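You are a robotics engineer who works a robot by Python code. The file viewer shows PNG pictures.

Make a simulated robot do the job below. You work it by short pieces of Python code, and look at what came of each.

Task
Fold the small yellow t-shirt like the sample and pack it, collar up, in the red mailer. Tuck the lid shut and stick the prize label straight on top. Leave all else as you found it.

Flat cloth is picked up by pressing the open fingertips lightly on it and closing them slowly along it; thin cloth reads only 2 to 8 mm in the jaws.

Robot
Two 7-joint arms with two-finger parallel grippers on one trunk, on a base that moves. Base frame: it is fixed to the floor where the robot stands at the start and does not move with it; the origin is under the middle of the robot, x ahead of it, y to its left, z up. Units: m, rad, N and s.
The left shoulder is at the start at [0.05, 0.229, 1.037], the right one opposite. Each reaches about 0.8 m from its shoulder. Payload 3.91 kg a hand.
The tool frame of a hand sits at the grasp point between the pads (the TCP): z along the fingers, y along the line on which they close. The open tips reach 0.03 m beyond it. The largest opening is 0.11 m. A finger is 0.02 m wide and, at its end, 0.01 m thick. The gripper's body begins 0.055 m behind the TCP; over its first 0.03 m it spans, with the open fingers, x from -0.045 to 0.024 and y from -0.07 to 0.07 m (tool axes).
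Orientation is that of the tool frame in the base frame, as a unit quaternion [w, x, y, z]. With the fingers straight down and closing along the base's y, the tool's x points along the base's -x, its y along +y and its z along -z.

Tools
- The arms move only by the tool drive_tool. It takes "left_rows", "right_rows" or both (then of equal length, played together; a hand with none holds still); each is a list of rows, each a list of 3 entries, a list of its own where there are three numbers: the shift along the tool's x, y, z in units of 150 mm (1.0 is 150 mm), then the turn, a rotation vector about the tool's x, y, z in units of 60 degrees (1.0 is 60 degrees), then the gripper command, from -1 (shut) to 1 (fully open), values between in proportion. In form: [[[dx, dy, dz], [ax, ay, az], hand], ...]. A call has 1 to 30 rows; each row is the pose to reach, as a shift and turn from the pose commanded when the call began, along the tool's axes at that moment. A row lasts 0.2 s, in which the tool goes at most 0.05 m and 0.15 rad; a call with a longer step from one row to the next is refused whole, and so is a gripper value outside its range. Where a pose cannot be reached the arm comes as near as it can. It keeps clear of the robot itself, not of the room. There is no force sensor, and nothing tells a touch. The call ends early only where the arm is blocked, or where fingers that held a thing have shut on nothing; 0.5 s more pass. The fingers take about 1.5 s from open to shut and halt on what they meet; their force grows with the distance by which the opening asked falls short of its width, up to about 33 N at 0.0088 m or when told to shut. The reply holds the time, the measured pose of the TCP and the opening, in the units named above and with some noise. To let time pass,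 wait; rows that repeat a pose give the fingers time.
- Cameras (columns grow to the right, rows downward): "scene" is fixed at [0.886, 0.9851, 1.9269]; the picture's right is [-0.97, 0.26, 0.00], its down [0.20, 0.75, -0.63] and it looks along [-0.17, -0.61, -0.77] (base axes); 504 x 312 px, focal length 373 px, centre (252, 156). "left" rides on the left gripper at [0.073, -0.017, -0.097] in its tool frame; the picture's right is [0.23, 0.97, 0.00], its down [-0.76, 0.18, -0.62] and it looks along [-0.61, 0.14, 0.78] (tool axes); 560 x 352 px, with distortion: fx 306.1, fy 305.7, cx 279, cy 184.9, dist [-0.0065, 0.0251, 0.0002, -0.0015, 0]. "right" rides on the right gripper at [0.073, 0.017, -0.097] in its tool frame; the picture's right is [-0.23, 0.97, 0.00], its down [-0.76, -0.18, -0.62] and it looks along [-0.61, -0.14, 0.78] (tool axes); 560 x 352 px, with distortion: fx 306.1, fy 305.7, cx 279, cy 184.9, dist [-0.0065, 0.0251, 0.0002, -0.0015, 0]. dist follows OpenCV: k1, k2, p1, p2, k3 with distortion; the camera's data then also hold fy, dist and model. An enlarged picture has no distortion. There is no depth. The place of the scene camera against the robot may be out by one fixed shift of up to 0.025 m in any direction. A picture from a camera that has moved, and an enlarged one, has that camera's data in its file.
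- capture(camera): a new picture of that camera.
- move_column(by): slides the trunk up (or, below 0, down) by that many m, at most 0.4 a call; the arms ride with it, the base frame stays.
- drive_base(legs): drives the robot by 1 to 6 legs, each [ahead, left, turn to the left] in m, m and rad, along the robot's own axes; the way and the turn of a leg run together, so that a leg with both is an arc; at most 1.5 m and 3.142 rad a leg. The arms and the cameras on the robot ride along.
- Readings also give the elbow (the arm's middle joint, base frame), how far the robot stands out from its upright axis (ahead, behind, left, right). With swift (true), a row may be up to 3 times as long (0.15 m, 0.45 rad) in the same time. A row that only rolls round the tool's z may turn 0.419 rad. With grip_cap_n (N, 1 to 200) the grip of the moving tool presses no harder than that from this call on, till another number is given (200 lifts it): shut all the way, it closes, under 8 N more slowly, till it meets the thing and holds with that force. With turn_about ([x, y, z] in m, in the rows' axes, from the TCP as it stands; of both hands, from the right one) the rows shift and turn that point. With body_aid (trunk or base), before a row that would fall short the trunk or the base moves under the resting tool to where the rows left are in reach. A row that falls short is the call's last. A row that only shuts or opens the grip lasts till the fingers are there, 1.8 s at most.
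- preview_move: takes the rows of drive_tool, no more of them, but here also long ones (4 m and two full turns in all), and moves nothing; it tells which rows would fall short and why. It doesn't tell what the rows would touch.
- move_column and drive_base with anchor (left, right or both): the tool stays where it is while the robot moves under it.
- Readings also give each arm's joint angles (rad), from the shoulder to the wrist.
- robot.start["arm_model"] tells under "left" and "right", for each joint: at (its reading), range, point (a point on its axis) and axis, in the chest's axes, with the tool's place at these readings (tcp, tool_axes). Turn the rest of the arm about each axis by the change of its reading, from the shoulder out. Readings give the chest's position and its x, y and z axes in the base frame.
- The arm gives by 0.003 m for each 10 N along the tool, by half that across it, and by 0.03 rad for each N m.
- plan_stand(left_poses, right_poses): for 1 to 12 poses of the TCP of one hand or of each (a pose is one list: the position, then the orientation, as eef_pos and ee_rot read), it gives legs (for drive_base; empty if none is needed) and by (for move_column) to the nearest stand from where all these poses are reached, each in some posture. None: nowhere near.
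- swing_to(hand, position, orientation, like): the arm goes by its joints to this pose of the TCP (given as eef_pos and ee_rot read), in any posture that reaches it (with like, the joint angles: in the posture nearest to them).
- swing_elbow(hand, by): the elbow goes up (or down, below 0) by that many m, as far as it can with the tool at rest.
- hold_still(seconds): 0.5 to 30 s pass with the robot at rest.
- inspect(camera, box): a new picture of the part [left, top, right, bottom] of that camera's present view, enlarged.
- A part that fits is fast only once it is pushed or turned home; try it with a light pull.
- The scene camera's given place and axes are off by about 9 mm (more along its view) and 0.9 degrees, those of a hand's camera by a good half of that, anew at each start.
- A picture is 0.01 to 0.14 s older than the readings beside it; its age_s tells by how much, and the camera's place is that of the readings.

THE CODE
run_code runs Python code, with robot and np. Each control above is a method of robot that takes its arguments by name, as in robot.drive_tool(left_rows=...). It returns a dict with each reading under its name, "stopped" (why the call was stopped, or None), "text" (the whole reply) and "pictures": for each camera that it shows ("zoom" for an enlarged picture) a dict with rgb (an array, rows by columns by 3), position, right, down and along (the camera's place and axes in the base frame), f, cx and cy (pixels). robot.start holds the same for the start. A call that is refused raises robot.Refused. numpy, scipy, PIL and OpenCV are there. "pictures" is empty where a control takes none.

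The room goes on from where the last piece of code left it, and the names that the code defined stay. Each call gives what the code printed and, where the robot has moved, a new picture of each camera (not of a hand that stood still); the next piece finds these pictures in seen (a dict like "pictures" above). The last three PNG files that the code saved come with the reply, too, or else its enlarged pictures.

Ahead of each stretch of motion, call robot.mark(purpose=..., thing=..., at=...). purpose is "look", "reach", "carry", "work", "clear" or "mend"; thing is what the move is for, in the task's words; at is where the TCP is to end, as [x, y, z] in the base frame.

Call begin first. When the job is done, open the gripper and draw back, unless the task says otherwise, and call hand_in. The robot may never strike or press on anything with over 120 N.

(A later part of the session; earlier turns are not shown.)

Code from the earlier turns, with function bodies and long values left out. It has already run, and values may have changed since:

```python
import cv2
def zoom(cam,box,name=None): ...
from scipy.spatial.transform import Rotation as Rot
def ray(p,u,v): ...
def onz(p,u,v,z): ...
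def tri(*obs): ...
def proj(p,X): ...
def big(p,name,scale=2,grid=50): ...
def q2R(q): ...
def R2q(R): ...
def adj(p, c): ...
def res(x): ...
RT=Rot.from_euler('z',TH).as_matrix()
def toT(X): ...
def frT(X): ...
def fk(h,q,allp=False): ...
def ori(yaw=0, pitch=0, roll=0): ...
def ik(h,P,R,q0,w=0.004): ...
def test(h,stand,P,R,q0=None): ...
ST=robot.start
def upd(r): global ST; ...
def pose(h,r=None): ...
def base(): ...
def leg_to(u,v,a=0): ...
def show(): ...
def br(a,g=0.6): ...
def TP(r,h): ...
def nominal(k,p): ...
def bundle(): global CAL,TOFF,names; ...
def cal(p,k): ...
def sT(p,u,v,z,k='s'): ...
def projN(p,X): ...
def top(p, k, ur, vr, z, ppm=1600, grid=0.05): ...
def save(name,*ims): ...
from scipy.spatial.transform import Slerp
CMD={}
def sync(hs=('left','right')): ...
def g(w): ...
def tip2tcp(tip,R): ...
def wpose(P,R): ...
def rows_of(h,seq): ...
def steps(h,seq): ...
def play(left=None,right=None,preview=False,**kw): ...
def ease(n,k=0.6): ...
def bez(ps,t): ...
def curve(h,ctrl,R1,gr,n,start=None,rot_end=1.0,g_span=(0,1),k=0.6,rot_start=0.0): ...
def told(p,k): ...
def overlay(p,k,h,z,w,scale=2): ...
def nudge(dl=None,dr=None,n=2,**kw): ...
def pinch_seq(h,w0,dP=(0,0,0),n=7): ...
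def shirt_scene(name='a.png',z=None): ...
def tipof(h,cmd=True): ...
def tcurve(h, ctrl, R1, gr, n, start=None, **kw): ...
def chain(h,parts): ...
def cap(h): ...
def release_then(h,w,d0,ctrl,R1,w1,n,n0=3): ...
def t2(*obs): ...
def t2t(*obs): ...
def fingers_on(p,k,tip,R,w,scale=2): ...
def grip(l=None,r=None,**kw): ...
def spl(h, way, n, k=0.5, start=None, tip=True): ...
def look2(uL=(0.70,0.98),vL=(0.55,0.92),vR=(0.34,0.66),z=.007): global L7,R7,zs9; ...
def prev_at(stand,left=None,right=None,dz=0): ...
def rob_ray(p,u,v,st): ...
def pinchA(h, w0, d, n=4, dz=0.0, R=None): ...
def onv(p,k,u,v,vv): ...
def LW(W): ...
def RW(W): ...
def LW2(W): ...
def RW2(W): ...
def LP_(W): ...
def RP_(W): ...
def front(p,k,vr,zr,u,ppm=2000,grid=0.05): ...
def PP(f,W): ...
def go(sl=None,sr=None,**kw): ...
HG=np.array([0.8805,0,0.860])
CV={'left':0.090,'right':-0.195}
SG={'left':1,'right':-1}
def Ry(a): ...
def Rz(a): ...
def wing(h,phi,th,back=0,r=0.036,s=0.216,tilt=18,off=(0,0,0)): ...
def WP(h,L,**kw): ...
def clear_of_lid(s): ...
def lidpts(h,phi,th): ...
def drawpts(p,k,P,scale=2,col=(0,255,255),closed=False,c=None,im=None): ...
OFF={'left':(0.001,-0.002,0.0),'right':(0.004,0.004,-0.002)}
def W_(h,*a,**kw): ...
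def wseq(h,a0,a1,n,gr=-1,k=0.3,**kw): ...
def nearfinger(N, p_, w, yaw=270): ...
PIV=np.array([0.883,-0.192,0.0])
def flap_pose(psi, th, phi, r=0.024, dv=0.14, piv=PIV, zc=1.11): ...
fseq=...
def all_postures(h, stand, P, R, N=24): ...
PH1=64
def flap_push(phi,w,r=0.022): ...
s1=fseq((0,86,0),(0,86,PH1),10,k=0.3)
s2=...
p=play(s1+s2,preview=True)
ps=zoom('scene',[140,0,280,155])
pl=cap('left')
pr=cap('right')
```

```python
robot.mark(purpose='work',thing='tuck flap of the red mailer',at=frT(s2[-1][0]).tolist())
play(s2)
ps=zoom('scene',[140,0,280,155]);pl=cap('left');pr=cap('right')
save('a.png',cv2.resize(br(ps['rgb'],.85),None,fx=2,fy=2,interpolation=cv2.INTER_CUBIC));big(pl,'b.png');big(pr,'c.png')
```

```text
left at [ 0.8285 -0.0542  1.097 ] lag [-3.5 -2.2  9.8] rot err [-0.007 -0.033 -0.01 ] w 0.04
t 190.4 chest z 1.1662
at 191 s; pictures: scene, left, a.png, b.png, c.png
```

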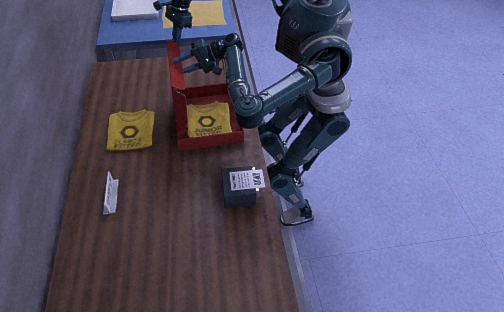

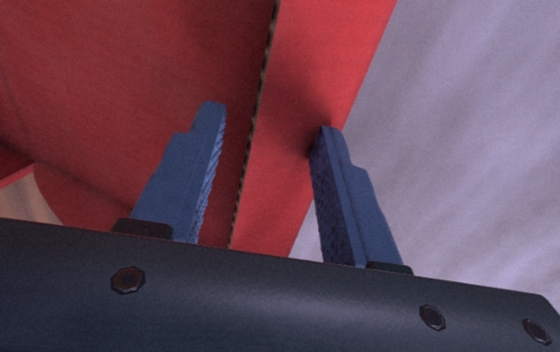

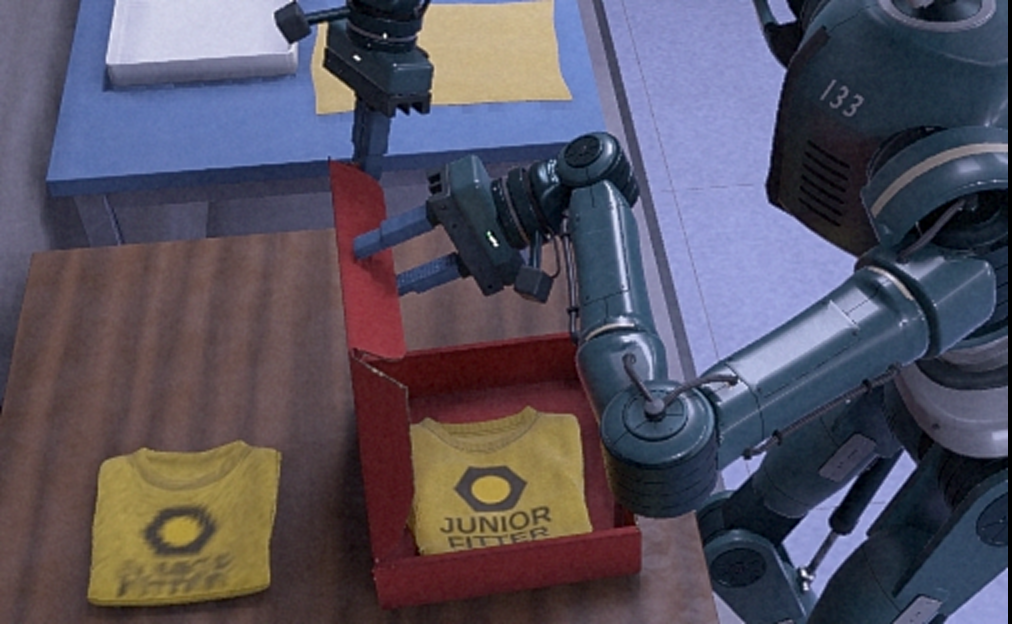

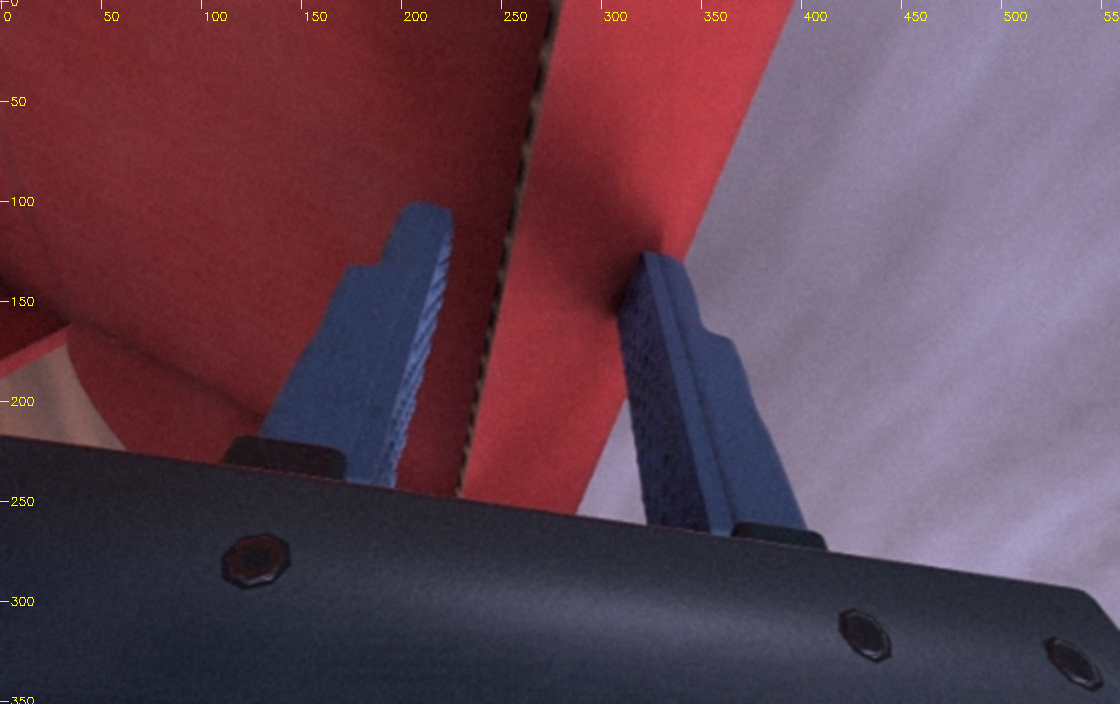

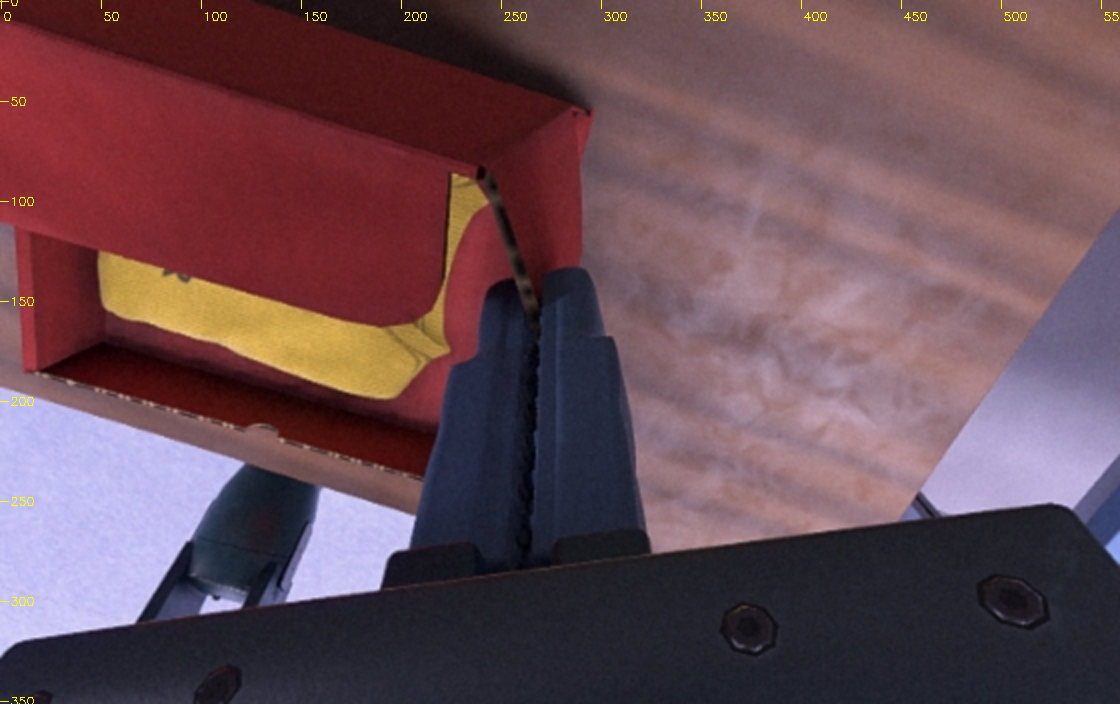

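```python
zs=zoom('scene',[160,60,215,115]);zr=zoom('right',[120,40,320,200])
save('a.png',cv2.resize(br(zs['rgb'],.8),None,fx=2.5,fy=2.5,interpolation=cv2.INTER_CUBIC));big(zr,'b.png')
print(zs['rgb'].shape,zr['rgb'].shape)
print(ST['text'] if 'text' in ST else ST.keys())
show()
```

```text
(312, 504, 3) (350, 560, 3)
time: 190.4
left_eef_pos: [0.8169, -0.1482, 1.097]
left_ee_rot: [0.431, 0.613, 0.544, 0.377]
left_width: 0.04
left_joint angles: [1.389, 0.515, -1.403, 2.147, -2.887, 1.646, 3.016]
left_elbow: [0.6661, 0.171, 1.1189]
right_eef_pos: [0.8203, -0.3105, 1.103]
right_ee_rot: [-0.033, 0.966, 0.214, 0.143]
right_width: 0.002
right_joint angles: [2.004, 0.518, -1.81, 1.55, -1.321, 1.299, 0.456]
right_elbow: [0.5648, -0.5529, 1.2791]
left joints allow a turn about the tool's z of: [6.283, 0.0]
trunk travel left (down, up): [-0.386, 0.117]
robot x, y, heading: [0.3016, -0.1557, -0.112]
stands out: [0.6, 0.3, 0.42, 0.44]
chest position: [0.3011, -0.1556, 1.1662]
chest axes: [[0.9939, -0.1102, 0.0011], [0.1102, 0.9939, 0.0], [-0.0011, 0.0001, 1.0]]
left [ 0.8285 -0.0542  1.097 ] z-axis [ 0.939 -0.011 -0.344] y-axis [0.344 0.003 0.939] w 0.04 q [ 1.39  0.52 -1.4   2.15 -2.89  1.65  3.02]
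right [ 0.8503 -0.2151  1.103 ] z-axis [ 0.246  0.154 -0.957] y-axis [ 0.523 -0.852 -0.003] w 0.002 q [ 2.    0.52 -1.81  1.55 -1.32  1.3   0.46]
base [ 0.3174 -0.1203  0.0021] chest z 1.1662 t 190.4
at 191 s; pictures: a.png, b.png
```

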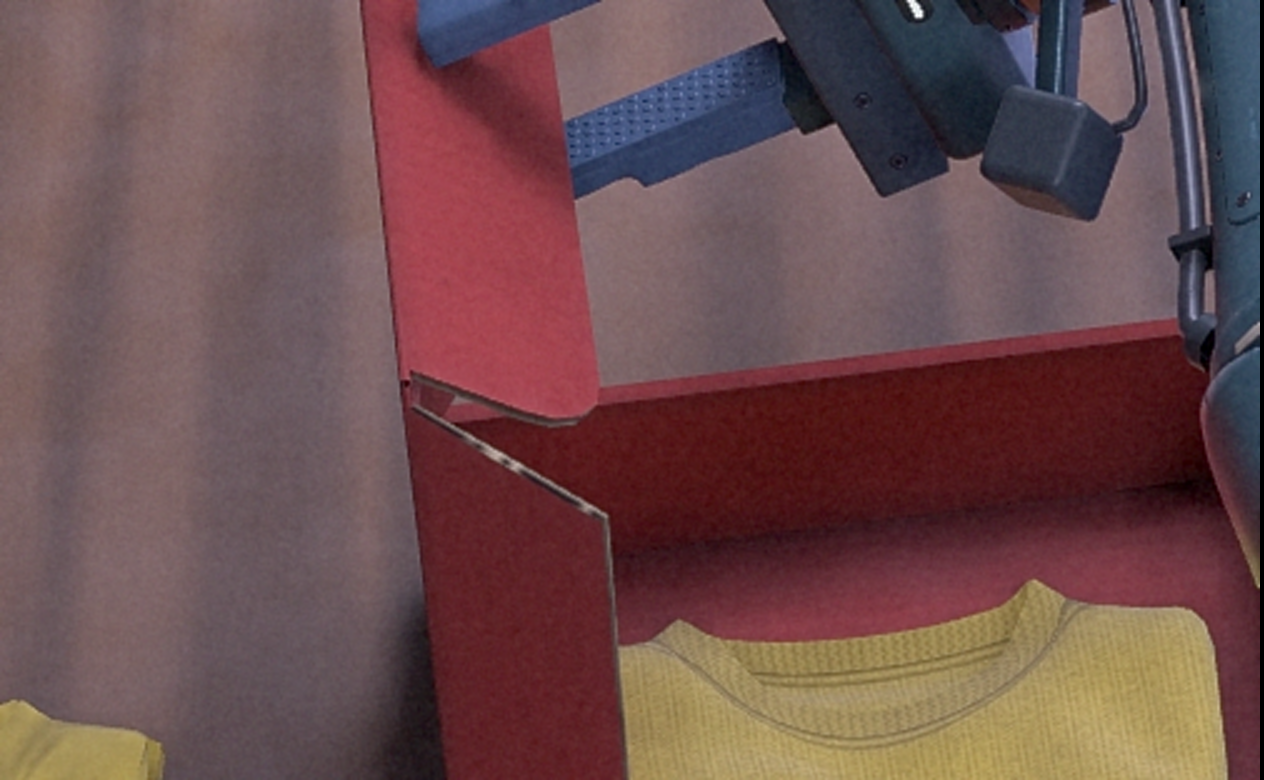

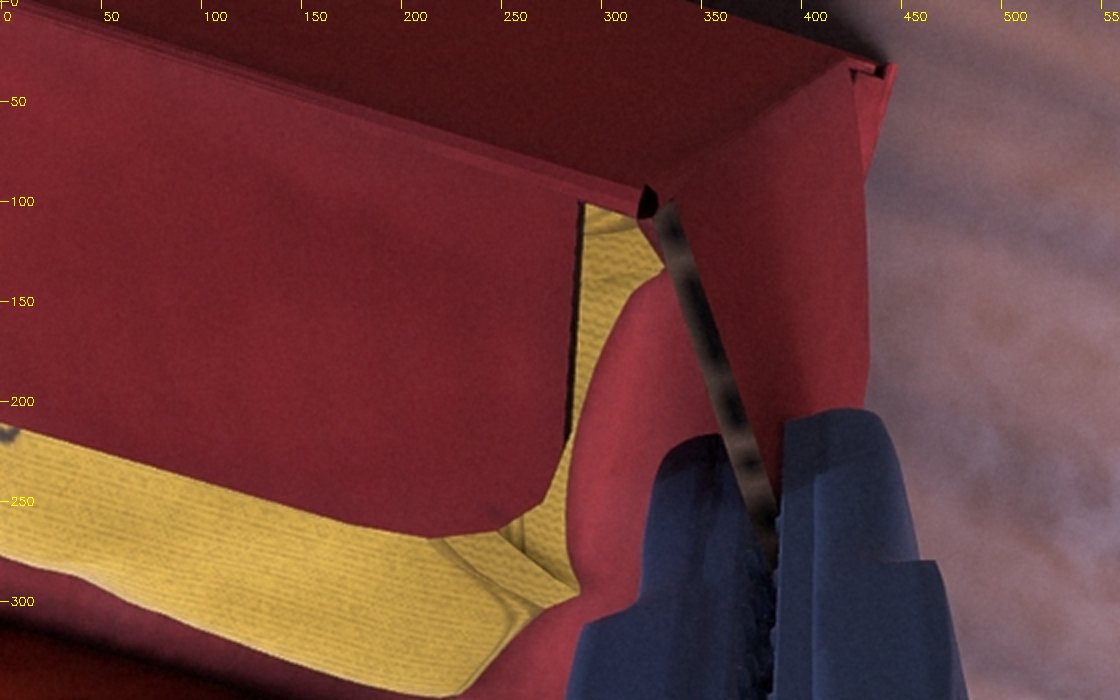

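```python
k=2.5
a=onv(zs,'s',412/k,372/k,0.083);b=onv(zs,'s',548/k,418/k,0.083);print(a,b,np.degrees(np.arctan2(-(b-a)[0],(b-a)[2])))
print(onv(zs,'s',598/k,385/k,0.070))
print(robot.start['arm_model']['left'] if False else [j['range'] for j in robot.start['arm_model']['left']['joints']] if 'joints' in robot.start['arm_model']['left'] else robot.start['arm_model']['left'])
ps=zoom('scene',[160,75,260,160])
im=top(ps,'s',(0.58,0.95),(-0.25,0.16),0.863,ppm=2000)
save('a.png',br(im,.8))
```

```text
[0.8683 0.083  1.1114] [0.8392 0.083  1.0943] 120.56797800857781
[0.8273 0.07   1.0921]
{'at': [2.54905, 0.63582, -1.96821, 1.71514, -0.79936, 1.70658, -2.17346], 'range': [[-1.15192, 2.96706], [-0.40143, 2.56563], [-2.56563, 2.56563], [0.03491, 2.51327], [-2.86234, 2.86234], [-2.00713, 2.00713], [-3.00197, 3.00197]], 'point': [[0.05, 0.1646, 0.0], [0.05, 0.229, 0.0], [0.0918, 0.2842, 0.0621], [0.2018, 0.3983, 0.2117], [0.2659, 0.3292, 0.239], [0.3792, 0.162, 0.2675], [0.3796, 0.162, 0.2125]], 'axis': [[0.0, -1.0, 0.0], [-0.8296, 0.0, 0.5584], [-0.4493, -0.5939, -0.6674], [0.6366, 0.3113, -0.7056], [-0.5557, 0.8195, -0.1398], [0.8271, 0.562, 0.0061], [-0.0075, 0.0002, 1.0]], 'slides': [False, False, False, False, False, False, False], 'tcp': [0.3807, 0.162, 0.0775], 'tool_axes': [[-1.0, 0.0058, -0.0075], [0.0058, 1.0, -0.0002], [0.0075, -0.0002, -1.0]]}
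at 191 s; pictures: a.png
```

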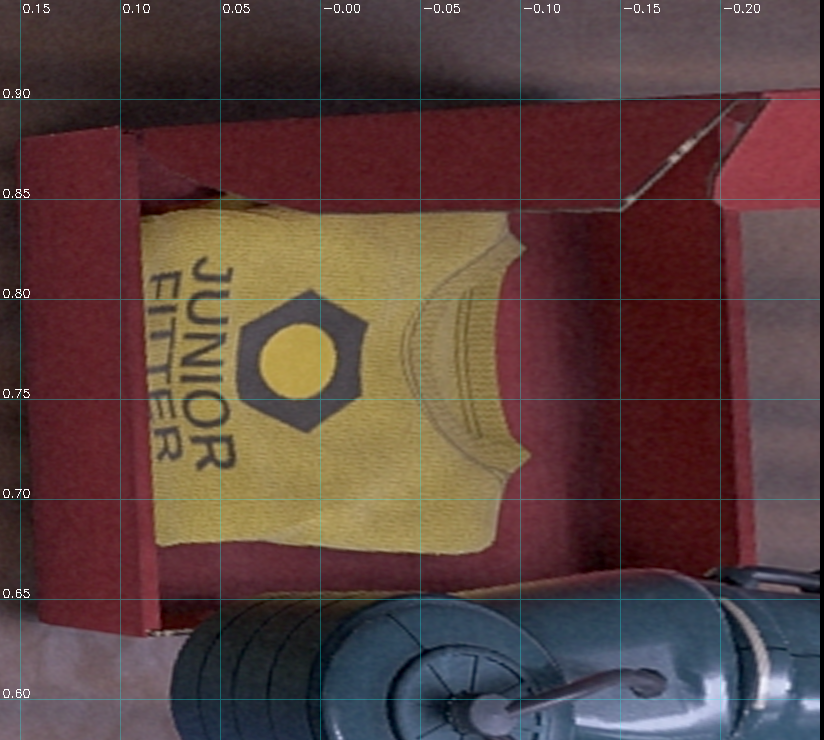

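```python
BOX=dict(H=np.array([0.892,-0.0535,0.860]),psi=2.7)
HW=0.1425;LL=0.249
def lidf(th,B=None):
    B=B or BOX;M=Rz(B['psi']);c,s=np.cos(np.radians(th)),np.sin(np.radians(th))
    return M@np.array([-c,0,s]),M@np.array([s,0,c]),M@np.array([0,1.,0])
def panels(th,pl_,pr_,pf,B=None):
    B=B or BOX;S,N,E=lidf(th,B);H=B['H'];out={}
    out['lid']=[H+E*HW,H+E*HW+S*LL,H-E*HW+S*LL,H-E*HW]
    for nm,sg,ph in(('wl',1,pl_),('wr',-1,pr_)):
        d=sg*np.cos(np.radians(ph))*E-np.sin(np.radians(ph))*N
        out[nm]=[H+sg*HW*E+S*s+d*r for r,s in((0,0),(0.008,0.002),(0.028,0.04),(0.049,0.105),(0.049,0.227),(0,0.244))]
    d=np.cos(np.radians(pf))*S-np.sin(np.radians(pf))*N
    out['flap']=[H+S*LL+E*v+d*r for v,r in((0.1385,0),(0.137,0.036),(0.124,0.051),(-0.124,0.051),(-0.137,0.036),(-0.1385,0))]
    M=Rz(B['psi'])
    for nm,sg in(('sl',1),('sr',-1)):
        out[nm]=[H+M@np.array([u,sg*v,0.003]) for u,v in((0,0.1445),(0,0.1535),(-0.254,0.1535),(-0.254,0.1445))]
    out['fw']=[H+M@np.array([-0.253,v,z]) for v,z in((0.15,0.002),(-0.15,0.002),(-0.15,-0.055),(0.15,-0.055))]
    out['rw']=[H+M@np.array([0,v,z]) for v,z in((0.15,0.0),(-0.15,0.0),(-0.15,-0.055),(0.15,-0.055))]
    return {k:np.array(v) for k,v in out.items()}
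def pdist(X,poly):
    n=np.cross(poly[1]-poly[0],poly[2]-poly[1]);n/=np.linalg.norm(n)
    d=(X-poly[0])@n;ins=np.ones(len(X),bool);best=np.full(len(X),9.)
    for i in range(len(poly)):
        a,b=poly[i],poly[(i+1)%len(poly)];e=b-a
        ins&=((X-a)@np.cross(n,e))>=0
        t=np.clip((X-a)@e/(e@e),0,1);best=np.minimum(best,np.linalg.norm(X-a-t[:,None]*e,axis=1))
    return np.where(ins,np.abs(d),best)
def boxpts(x,y,z,st=0.003):
    ax=[np.linspace(a,b,max(2,int(abs(b-a)/st)+1)) for a,b in(x,y,z)]
    G=np.stack(np.meshgrid(*ax,indexing='ij'),-1);m=np.zeros(G.shape[:3],bool);m[[0,-1]]=True;m[:,[0,-1]]=True;m[:,:,[0,-1]]=True
    return G[m]
def handpts(w,h):
    o={}
    for nm,sg in(('f+',1),('f-',-1)):
        o[nm]=np.vstack([boxpts((-.01,.01),(sg*w/2,sg*(w/2+.01)),(0.01,0.03),0.002),boxpts((-.01,.01),(sg*w/2,sg*(w/2+.016)),(-0.055,0.01))])
    o['body']=np.vstack([boxpts((-.045,.024),(-.07,.07),(-.085,-.055),0.005),boxpts((-.05,.045),(-.06,.06),(-.16,-.085),0.008)])
    c=-0.017*SG[h];o['cam']=boxpts((.045,.105),(c-.025,c+.025),(-.13,-.08),0.006)
    return o
def clear(h,P,R,gr,pan,lim=0.02):
    w=(gr+1)/2*0.11;out=[]
    for nm,X in handpts(w,h).items():
        Y=P+X@R.T
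        for k,poly in pan.items():
            d=pdist(Y,poly).min()
            if d<lim: out.append(f'{nm}/{k}:{d*1000:.0f}')
    return ' '.join(out)
FOFF={'left':np.zeros(3),'right':np.zeros(3)}
def fork(h,th,phi,beta,s=0.205,r=0.035,w=0.052,out=0,up=0):
    sg=SG[h];S,N,E=lidf(th);A=-sg*E;ph=np.radians(phi);b=np.radians(beta)
    X=BOX['H']+sg*HW*E+s*S+r*(-np.cos(ph)*A-np.sin(ph)*N)+0.0015*(-np.sin(ph)*A+np.cos(ph)*N)
    y=(A+N)/2**.5;e=(A-N)/2**.5;z=-np.cos(b)*S+np.sin(b)*e;x=np.cos(b)*e+np.sin(b)*S
    T=X+y*w/2-x*0.01-A*out+S*up+FOFF[h]
    xt=x if h=='right' else -x
    R=np.stack([xt,np.cross(z,xt),z],1)
    return T,R,g(w)
pan=panels(86,61,61,60)
tl=tipof('left');Rl=CMD['left'][1];tr=tipof('right');Rr=CMD['right'][1]
Tl,Rl1,g1=fork('left',86,58,12,w=0.062,out=0.014);Tr,Rr1,_=fork('right',86,58,12,w=0.062,out=0.014)
print(tl,tr,Tl,Tr)
def sl_(R0,R1,t): return Slerp([0,1],Rot.from_matrix([R0,R1]))(t).as_matrix()
wl=[(np.array([0.846,-0.052,1.100]),Rl,g(0.04)),(np.array([0.822,-0.05,1.122]),sl_(Rl,Rl1,0.08),g(0.04)),(np.array([0.79,-0.02,1.14]),sl_(Rl,Rl1,0.28),g(0.045)),
    (np.array([0.785,0.07,1.165]),sl_(Rl,Rl1,0.6),g(0.05)),(np.array([0.84,0.135,1.145]),sl_(Rl,Rl1,0.9),g(0.062)),(Tl,Rl1,g1)]
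sL=spl('left',wl,24,k=0.3)
wr=[(tr,Rr,-1),(tr-Rr[:,2]*0.0,Rr,g(0.016)),(tr-Rr[:,2]*0.035+[0,-0.004,0],sl_(Rr,Rr1,0.12),g(0.02)),(np.array([0.862,-0.243,1.128]),sl_(Rr,Rr1,0.5),g(0.035)),(Tr+[0,-0.008,0.04],sl_(Rr,Rr1,0.88),g(0.06)),(Tr,Rr1,g1)]
sR=spl('right',wr,24,k=0.3)
for i,(a,b) in enumerate(zip(sL,sR)): print(i,'L',clear('left',*a,pan,0.012),'| R',clear('right',*b,pan,0.012))
play(sL,sR,preview=True);
```

```text
[ 0.8598 -0.052   1.076 ] [ 0.8577 -0.2101  1.0745] [0.8702 0.107  1.0624] [ 0.8854 -0.2153  1.0624]
0 L f+/lid:5 f+/flap:0 | R f+/wr:0 f-/wr:1 f-/flap:7
1 L f+/lid:8 f+/flap:0 | R f+/wr:0 f-/wr:1 f-/flap:7
2 L f+/flap:0 | R f+/wr:0 f-/wr:1 f-/flap:7
3 L f+/flap:0 | R f+/wr:0 f-/wr:1 f-/flap:7
4 L f+/flap:0 | R f+/wr:0 f-/wr:2 f-/flap:7
5 L f+/flap:3 | R f+/wr:0 f-/wr:4 f-/flap:6
6 L f+/flap:6 | R f+/wr:2 f-/wr:6 f-/flap:6
7 L f+/flap:8 | R f+/wr:5 f-/wr:8 f-/flap:6
8 L f+/flap:11 | R f+/wr:6 f-/wr:9 f-/flap:6
9 L  | R f+/wr:6 f-/wr:9 f-/flap:8
10 L  | R f+/wr:10 f-/flap:11
11 L  | R 
12 L  | R 
13 L  | R 
14 L  | R 
15 L  | R 
16 L  | R 
17 L  | R 
18 L  | R 
19 L  | R 
20 L  | R 
21 L  | R 
22 L  | R 
23 L  | R 
left 24 max step [0.032 0.131]
right 24 max step [0.014 0.205]
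every row is in reach
at 191 s; pictures: scene
```

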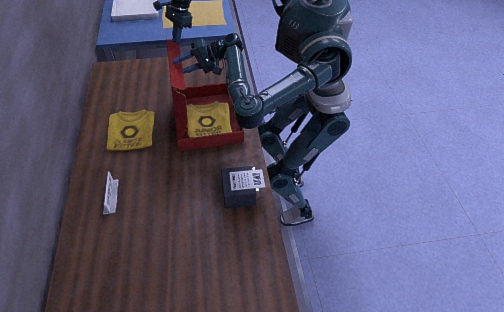

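```python
wr=[(tr,Rr,-1),(tr,Rr,g(0.016)),(tr-Rr[:,2]*0.032+[0,-0.004,0],sl_(Rr,Rr1,0.14),g(0.02)),(np.array([0.858,-0.24,1.122]),sl_(Rr,Rr1,0.42),g(0.03)),(Tr+[-0.004,-0.014,0.045],sl_(Rr,Rr1,0.74),g(0.055)),(Tr,Rr1,g1)]
sL=spl('left',wl,27,k=0.25);sR=spl('right',wr,27,k=0.25)
for i,(a,b) in enumerate(zip(sL,sR)):
    if i>8: print(i,'L',clear('left',*a,pan,0.016),'| R',clear('right',*b,pan,0.016))
play(sL,sR,preview=True)
def fq(h,a0,a1,n,k=0.4):
    out=[]
    for e in ease(n,k):
        a=np.array(a0,float)*(1-e)+np.array(a1,float)*e
        T,R,gg=fork(h,a[0],a[1],a[2],s=a[3],w=a[4],out=a[5]);out.append((tip2tcp(T,R),R,gg))
    return out
A0=(86,58,12,0.205,0.062,0.014);A1=(84,90,12,0.205,0.054,0);A2=(20,90,52,0.205,0.054,0)
aL=sL[3::3]+fq('left',A0,A1,2)+fq('left',A1,A2,12);aR=sR[3::3]+fq('right',A0,A1,2)+fq('right',A1,A2,12)
play(aL,aR,preview=True)
for e in (0,.25,.5,.75,1):
    a=np.array(A1)*(1-e)+np.array(A2)*e;pn=panels(a[0],90,90,60)
    for h in('left','right'):
        T,R,gg=fork(h,a[0],90,a[2],w=0.054);print(a[0],h,T.round(3),R[:,2].round(2),clear(h,tip2tcp(T,R),R,gg,pn,0.02))
```

```text
9 L f+/flap:11 | R f+/wr:6 f-/wr:9 f-/flap:6
10 L  | R f+/wr:6 f-/wr:9 f-/flap:8
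11 L  | R f+/wr:7 f-/wr:9 f-/flap:10
12 L  | R f+/wr:14 f-/wr:16 f-/flap:12
13 L  | R f-/flap:15
14 L  | R 
15 L  | R 
16 L  | R 
17 L  | R 
18 L  | R 
19 L  | R 
20 L  | R 
21 L  | R 
22 L  | R 
23 L  | R f-/wr:15
24 L f+/lid:15 f+/wl:15 | R f-/wr:15
25 L f+/lid:14 f+/wl:14 | R f-/wr:15
26 L f+/lid:15 f-/wl:16 | R f+/lid:15 f-/wr:16
left 27 max step [0.028 0.113]
right 27 max step [0.011 0.142]
every row is in reach
left 22 max step [0.069 0.317]
right 22 max step [0.03  0.406]
every row is in reach
84.0 left [0.856 0.077 1.061] [-0.04 -0.15 -0.99] f+/lid:3 f+/flap:10 f-/wl:1 f-/flap:15
84.0 right [ 0.868 -0.187  1.061] [-0.05  0.14 -0.99] f+/lid:3 f+/flap:10 f-/wr:2 f-/flap:15
68.0 left [0.802 0.074 1.043] [ 0.11 -0.26 -0.96] f+/lid:3 f+/flap:15 f-/wl:1
68.0 right [ 0.814 -0.189  1.043] [ 0.09  0.27 -0.96] f+/lid:3 f+/flap:15 f-/wr:1
52.0 left [0.755 0.071 1.011] [ 0.24 -0.36 -0.9 ] f+/lid:3 f-/wl:1
52.0 right [ 0.768 -0.19   1.011] [ 0.21  0.38 -0.9 ] f+/lid:3 f-/wr:1
36.0 left [0.719 0.069 0.968] [ 0.35 -0.46 -0.82] f+/lid:3 f-/wl:1
36.0 right [ 0.732 -0.191  0.968] [ 0.3   0.49 -0.82] f+/lid:3 f-/wr:2
20.0 left [0.697 0.067 0.917] [ 0.41 -0.54 -0.73] f+/lid:3 f-/wl:1
20.0 right [ 0.709 -0.192  0.917] [ 0.36  0.57 -0.73] f+/lid:3 f-/wr:1
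at 191 s; pictures: scene
```

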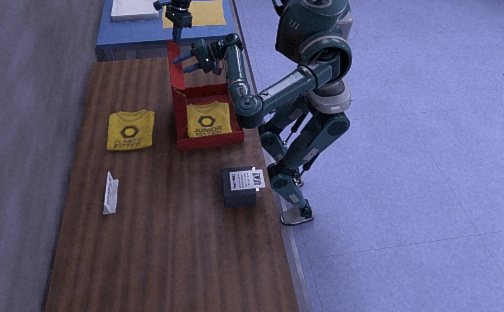

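```python
robot.mark(purpose='reach',thing='side wings of the lid of the red mailer',at=frT(sL[-1][0]).tolist())
go(sL[:21],sR[:21])
ps=zoom('scene',[150,30,260,160]);pl=cap('left');pr=cap('right')
def draw_pan(p,k,pan,scale=2,keys=None):
    im=None
    for kk,poly in pan.items():
        if keys is None or kk in keys: im=drawpts(p,k,poly,scale=scale,closed=True,im=im)
    return im
save('a.png',draw_pan(ps,'s',pan,2.5));save('b.png',draw_pan(pl,'l',pan));save('c.png',draw_pan(pr,'r',pan))
```

```text
left 21 max step [0.028 0.113]
right 21 max step [0.011 0.142]
every row is in reach
left at [0.8281 0.1364 1.1803] lag [ 0.8 -1.   0.6] rot err [ 0.001  0.004 -0.007] w 0.0597
right at [ 0.8786 -0.2379  1.1408] lag [-0.2  0.3  0.3] rot err [0.001 0.002 0.001] w 0.0508
t 195.4 chest z 1.1657
code94:8: RuntimeWarning: invalid value encountered in cast
  pp=np.array([(proj(c,frT(X))+.5)*scale for X in P]).astype(np.int32)
at 195 s; pictures: scene, right, left, a.png, b.png, c.png
```

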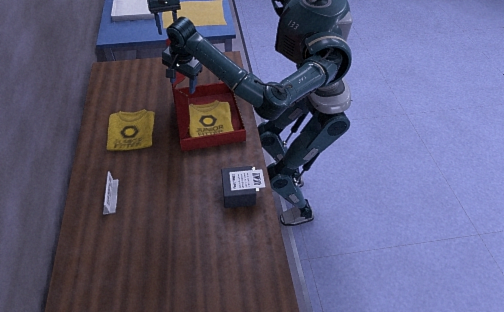

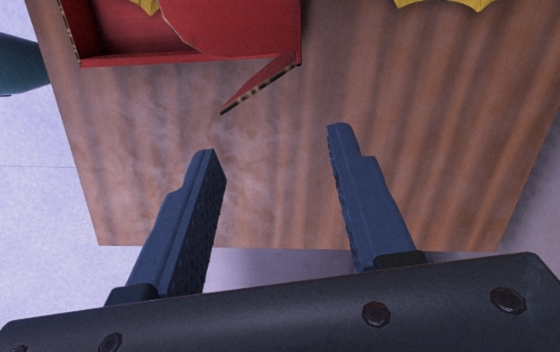

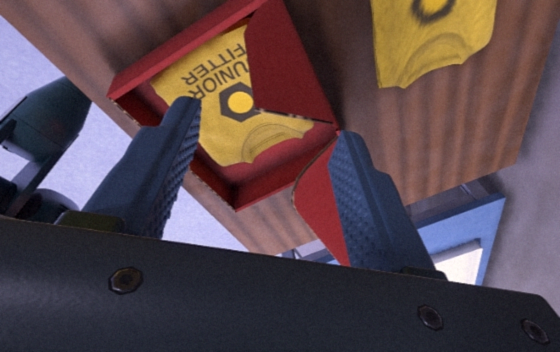

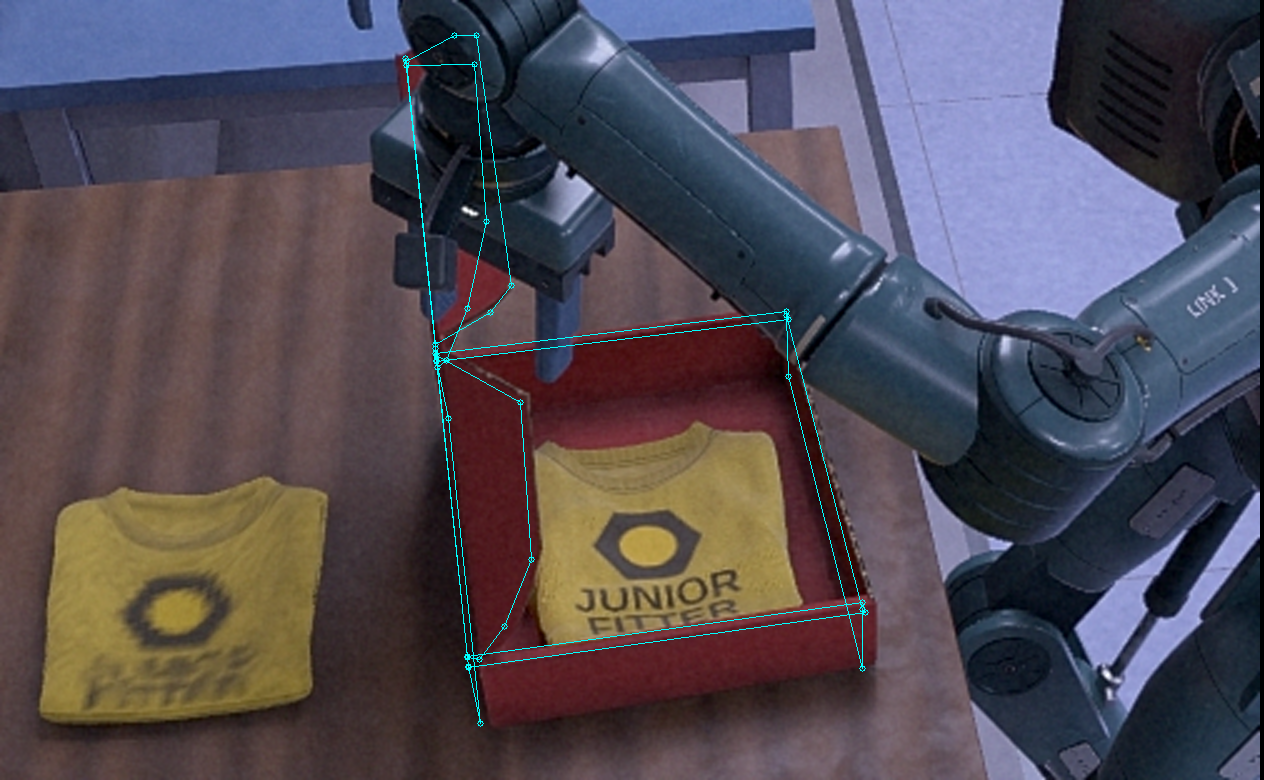

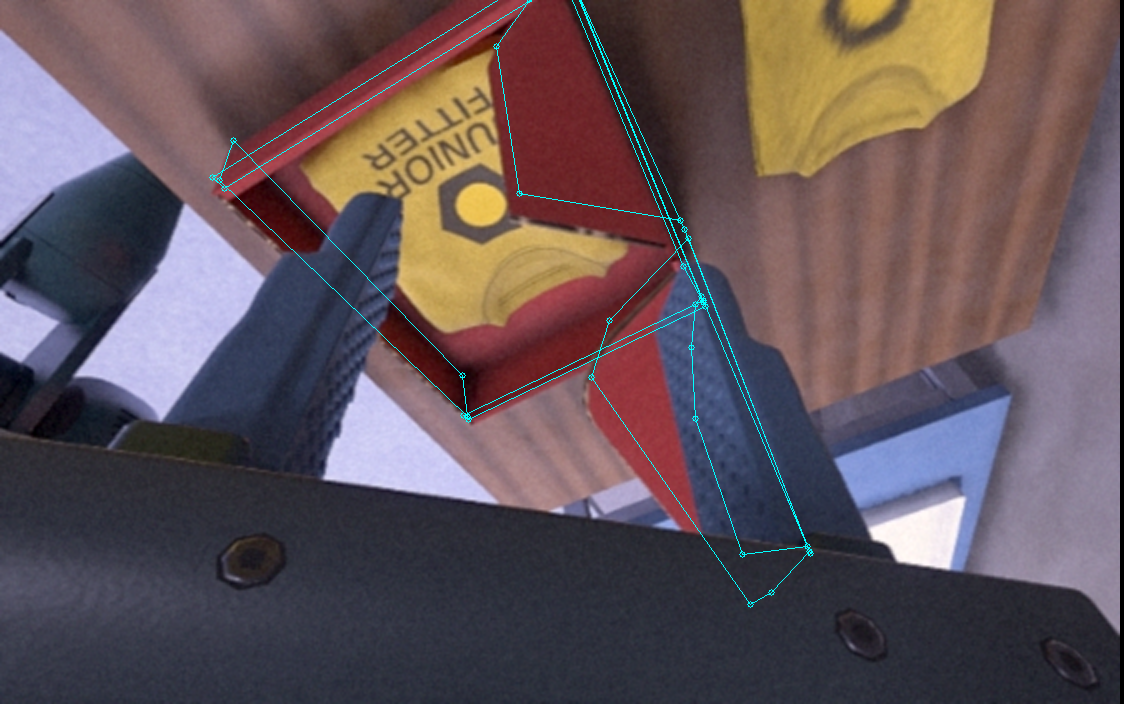

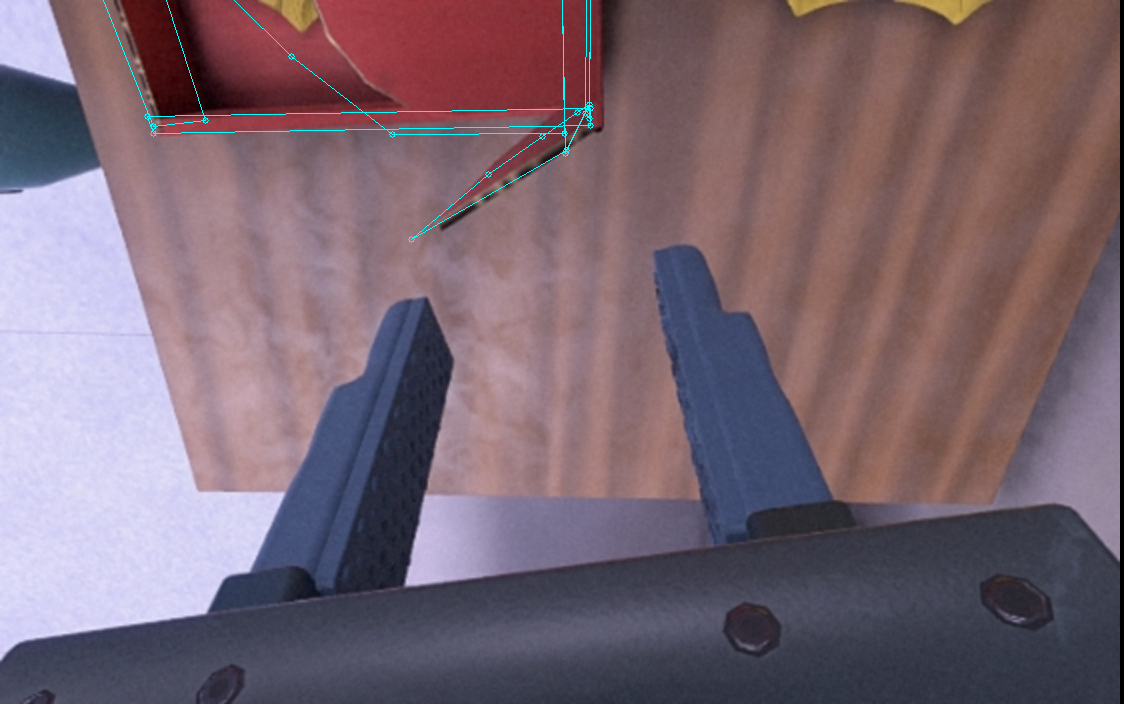

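```python
from scipy.optimize import least_squares
def mpt(x,name):
    B=dict(H=np.array([x[0],x[1],0.860]),psi=x[2]);pn=panels(x[3],x[4],x[5],x[6],B);return pn[name[0]][name[1]]
def fitbox(obs,x0,prior=(.05,.05,20,20,20,20,20),usecal=True):
    def res(x):
        o=[]
        for p,k,sc,u,v,name,wt in obs:
            c=cal(p,k) if usecal else told(p,k)
            X=frT(mpt(x,name));d=np.linalg.norm(X-c['position'])
            o+=list((proj(c,X)-(np.array([u,v])/sc-.5))*d/c['f']*1000*wt)
        return np.r_[o,(x-np.array(x0))/np.array(prior)]
    r=least_squares(res,np.array(x0,float),x_scale=[.001,.001,1,1,1,1,1]);print(r.x.round(4));print(r.fun[:-7].reshape(-1,2).round(1).tolist());return r.x
obs=[(ps,'s',2.5,876,601,('sl',2),1),(ps,'s',2.5,479,665,('sl',1),1),(ps,'s',2.5,528,394,('wl',4),1),(ps,'s',2.5,397,55,('lid',2),1),(ps,'s',2.5,537,555,('wl',3),.5),
(pl,'l',2,212,190,('sl',2),1),(pl,'l',2,470,424,('sr',2),.5),(pl,'l',2,507,216,('wl',4),1),(pl,'l',2,668,246,('wl',5),1),(pl,'l',2,489,62,('wl',3),.5),(pl,'l',2,586,398,('flap',2),.5),
(pr,'r',2,440,229,('wr',4),1),(pr,'r',2,600,130,('wr',5),1),(pr,'r',2,155,134,('sr',2),1)]
x=fitbox(obs,[0.892,-0.0535,2.7,86,61,61,60])
print(TOFF)
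BOX=dict(H=np.array([x[0],x[1],0.860]),psi=x[2]);pan=panels(*x[3:7])
def draw_pan(p,k,pan,scale=2,keys=None,usecal=False):
    im=cv2.resize(br(p['rgb'],.85),None,fx=scale,fy=scale,interpolation=cv2.INTER_CUBIC)
    c=cal(p,k) if (usecal or k=='s') else told(p,k)
    for kk,poly in pan.items():
        if keys is not None and kk not in keys: continue
        for i in range(len(poly)):
            Q=np.linspace(poly[i],poly[(i+1)%len(poly)],40)@RT.T
            ok=((Q-c['position'])@c['along'])>0.3*np.linalg.norm(Q-c['position'],axis=1)
            a,b=projN(c,Q)
            for j in range(39):
                if ok[j] and ok[j+1]: cv2.line(im,(int((a[j]+.5)*scale),int((b[j]+.5)*scale)),(int((a[j+1]+.5)*scale),int((b[j+1]+.5)*scale)),(0,255,255),1)
    return im
save('a.png',draw_pan(ps,'s',pan,2.5));save('b.png',draw_pan(pl,'l',pan));save('c.png',draw_pan(pr,'r',pan))
```

```text
[ 0.8879 -0.0524  3.9432 87.1646 63.7215 58.9357 60.4154]
[[-0.7, 3.1], [0.8, 1.4], [-0.3, 2.1], [1.4, 2.9], [1.5, 0.0], [-1.2, 3.4], [0.4, 0.9], [2.2, 0.4], [2.3, -4.0], [-0.3, 1.2], [0.6, -0.7], [-1.5, 1.1], [-2.9, 0.5], [2.4, 1.7]]
{'l': array([ 0.0013,  0.0022, -0.0028]), 'r': array([-0.001 , -0.0024,  0.0037])}
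at 195 s; pictures: a.png, b.png, c.png
```

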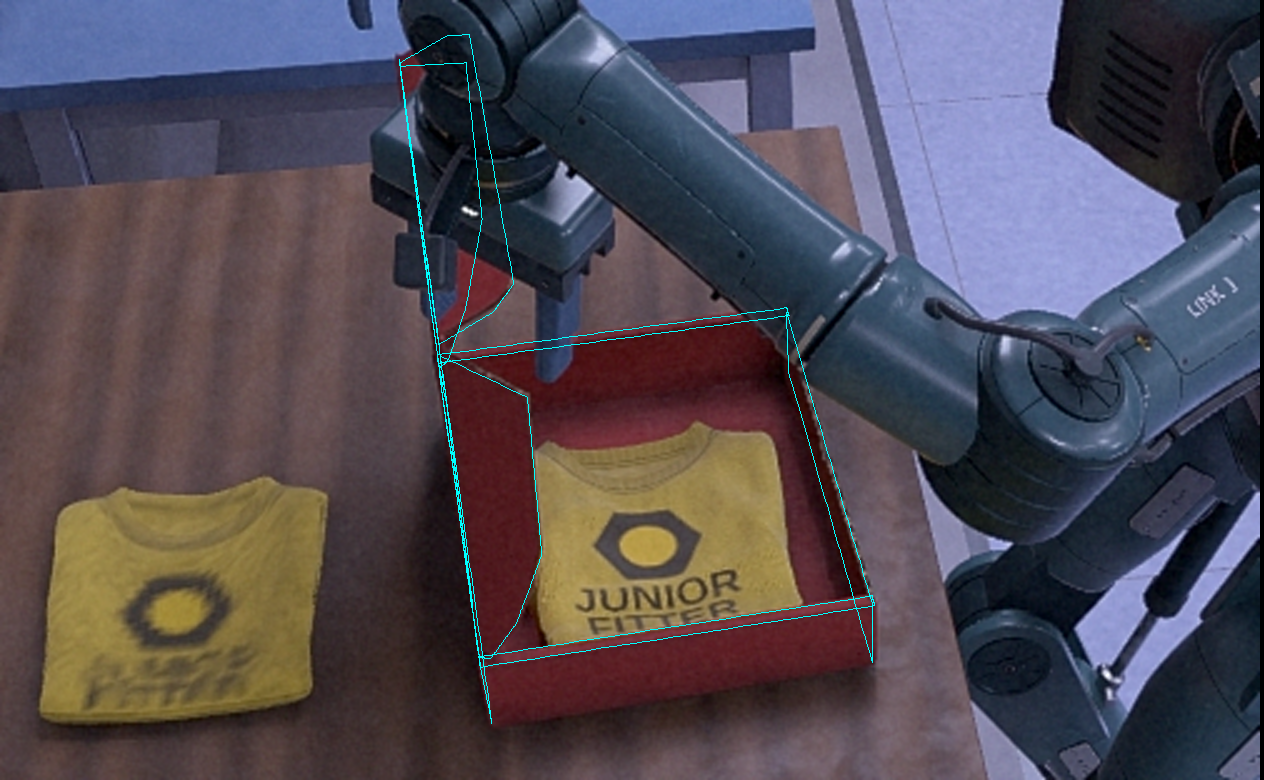

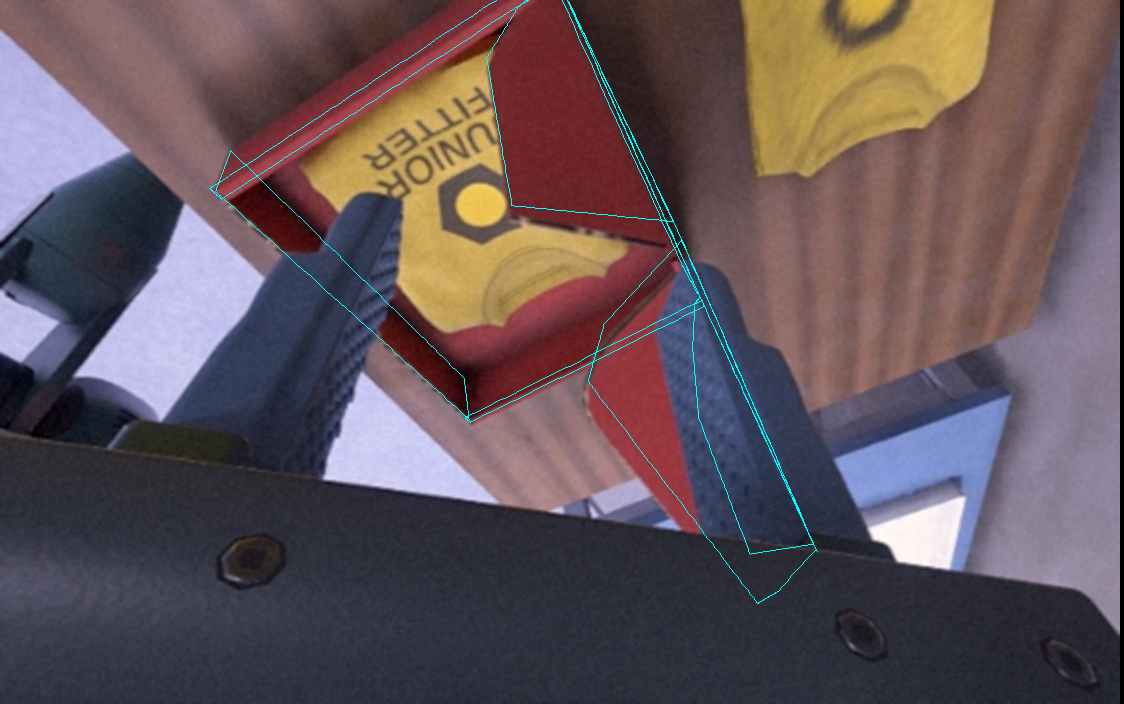

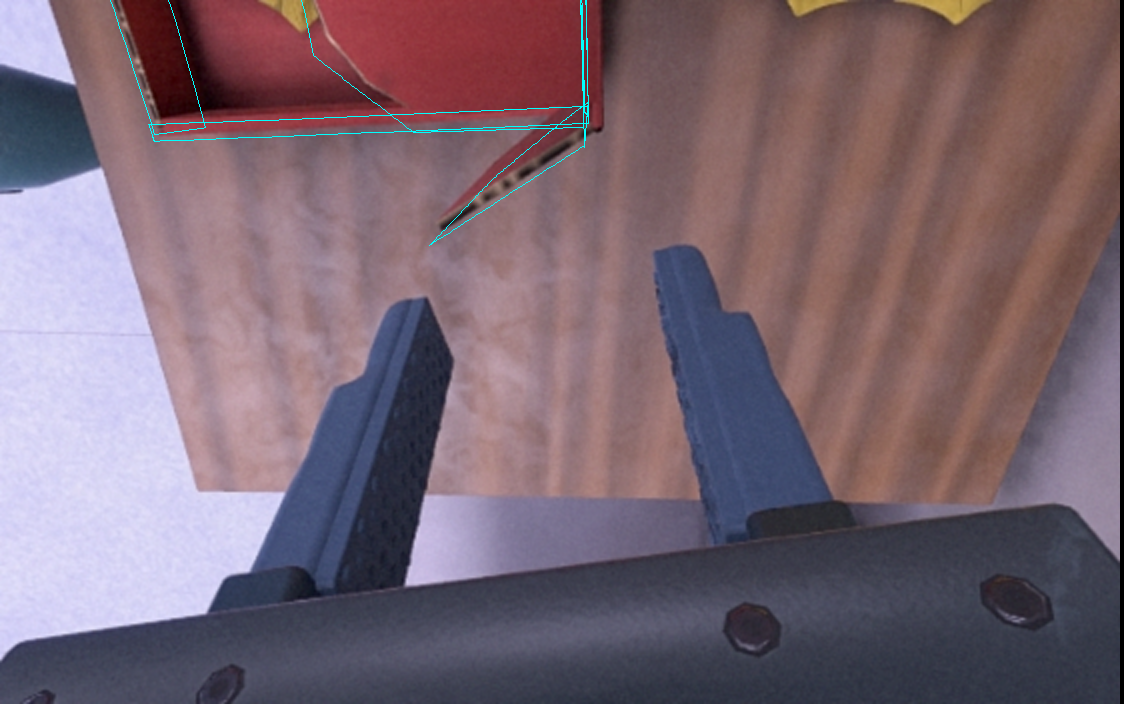

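```python
FOFF={'left':np.array([-0.001,-0.003,0.002]),'right':np.array([0.003,0.003,-0.003])}
def fk_(h,a): return fork(h,a[0],a[1],a[2],s=a[3],w=a[4],out=a[5])
A0=(87.2,58,12,0.207,0.060,0.009);Am=(87,72,12,0.205,0.056,0.0);A1=(85.5,89,13,0.205,0.054,0)
S={}
for h in('left','right'):
    T0,R0,g0=fk_(h,A0);t=tipof(h)
    mid=(T0+(t-T0)*np.array([0.3,0.45,0.5]),sl_(CMD[h][1],R0,0.65),g(0.06))
    s1=spl(h,[mid,(T0,R0,g0)],8,k=0.2)
    S[h]=s1+fq(h,A0,Am,3,0)+fq(h,Am,A1,4,0.3)
for i,(a,b) in enumerate(zip(S['left'],S['right'])): print(i,'L',clear('left',*a,pan,0.012),'| R',clear('right',*b,pan,0.012))
play(S['left'],S['right'],preview=True);
```

```text
0 L  | R 
1 L  | R 
2 L  | R f-/wr:11
3 L f+/lid:7 f+/wl:11 f+/flap:8 | R f-/wr:10
4 L f+/lid:9 f+/wl:11 f+/flap:10 | R f-/wr:10
5 L f+/lid:11 | R f-/wr:10
6 L  | R f-/wr:9
7 L f-/wl:10 | R f-/wr:9
8 L f+/lid:10 f-/wl:4 | R f-/wr:3
9 L f+/lid:7 f-/wl:0 | R f+/lid:12 f-/wr:0
10 L f+/lid:5 f+/flap:11 f-/wl:0 | R f+/lid:9 f-/wr:0
11 L f+/lid:3 f+/flap:9 f-/wl:0 | R f+/lid:7 f-/wr:0
12 L f+/lid:0 f+/flap:6 f-/wl:0 | R f+/lid:4 f+/flap:11 f-/wr:0
13 L f+/lid:0 f+/flap:4 f-/wl:0 | R f+/lid:2 f+/flap:8 f-/wr:0
14 L f+/lid:0 f+/flap:2 f-/wl:0 | R f+/lid:0 f+/flap:7 f-/wr:0
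left 15 max step [0.014 0.04 ]
right 15 max step [0.008 0.109]
every row is in reach
at 195 s; pictures: scene
```

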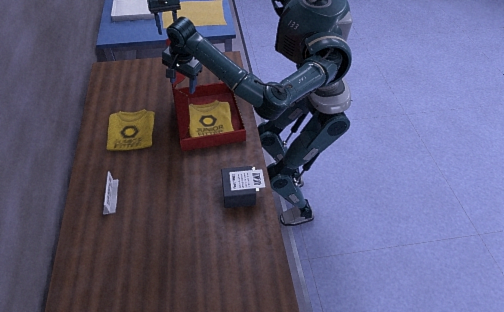

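```python
h='left';T0,R0,g0=fk_(h,A0);t=tipof(h)
mid=(T0+(t-T0)*np.array([0.15,0.6,0.55]),sl_(CMD[h][1],R0,0.65),g(0.06))
S[h]=spl(h,[mid,(T0,R0,g0)],8,k=0.2)+fq(h,A0,Am,3,0)+fq(h,Am,A1,4,0.3)
print([clear('left',*a,pan,0.014) for a in S[h][:8]])
robot.mark(purpose='work',thing='side wings of the lid of the red mailer',at=frT(S['left'][-1][0]).tolist())
go(S['left'],S['right'])
def look3(th,pl_,pr_,pf,box=[150,30,260,160]):
    global ps,pl,pr,pan
    ps=zoom('scene',box);pl=cap('left');pr=cap('right');pan=panels(th,pl_,pr_,pf)
    save('a.png',draw_pan(ps,'s',pan,2.5));save('b.png',draw_pan(pl,'l',pan,usecal=True));save('c.png',draw_pan(pr,'r',pan,usecal=True))
look3(85.5,89,89,60)
```

```text
['', '', '', '', 'f+/lid:13 f+/wl:13 f+/flap:14', 'f+/lid:13', 'f+/lid:13', 'f+/lid:13 f-/wl:10']
left 15 max step [0.014 0.04 ]
right 15 max step [0.008 0.109]
every row is in reach
left at [0.8553 0.0799 1.0939] lag [ 0.2 -0.   1. ] rot err [ 0.002  0.003 -0.006] w 0.0542
right at [ 0.8781 -0.1882  1.0892] lag [ 0.2 -0.5  1.3] rot err [0.003 0.001 0.   ] w 0.0551
t 198.8 chest z 1.1664
at 199 s; pictures: scene, right, left, a.png, b.png, c.png
```

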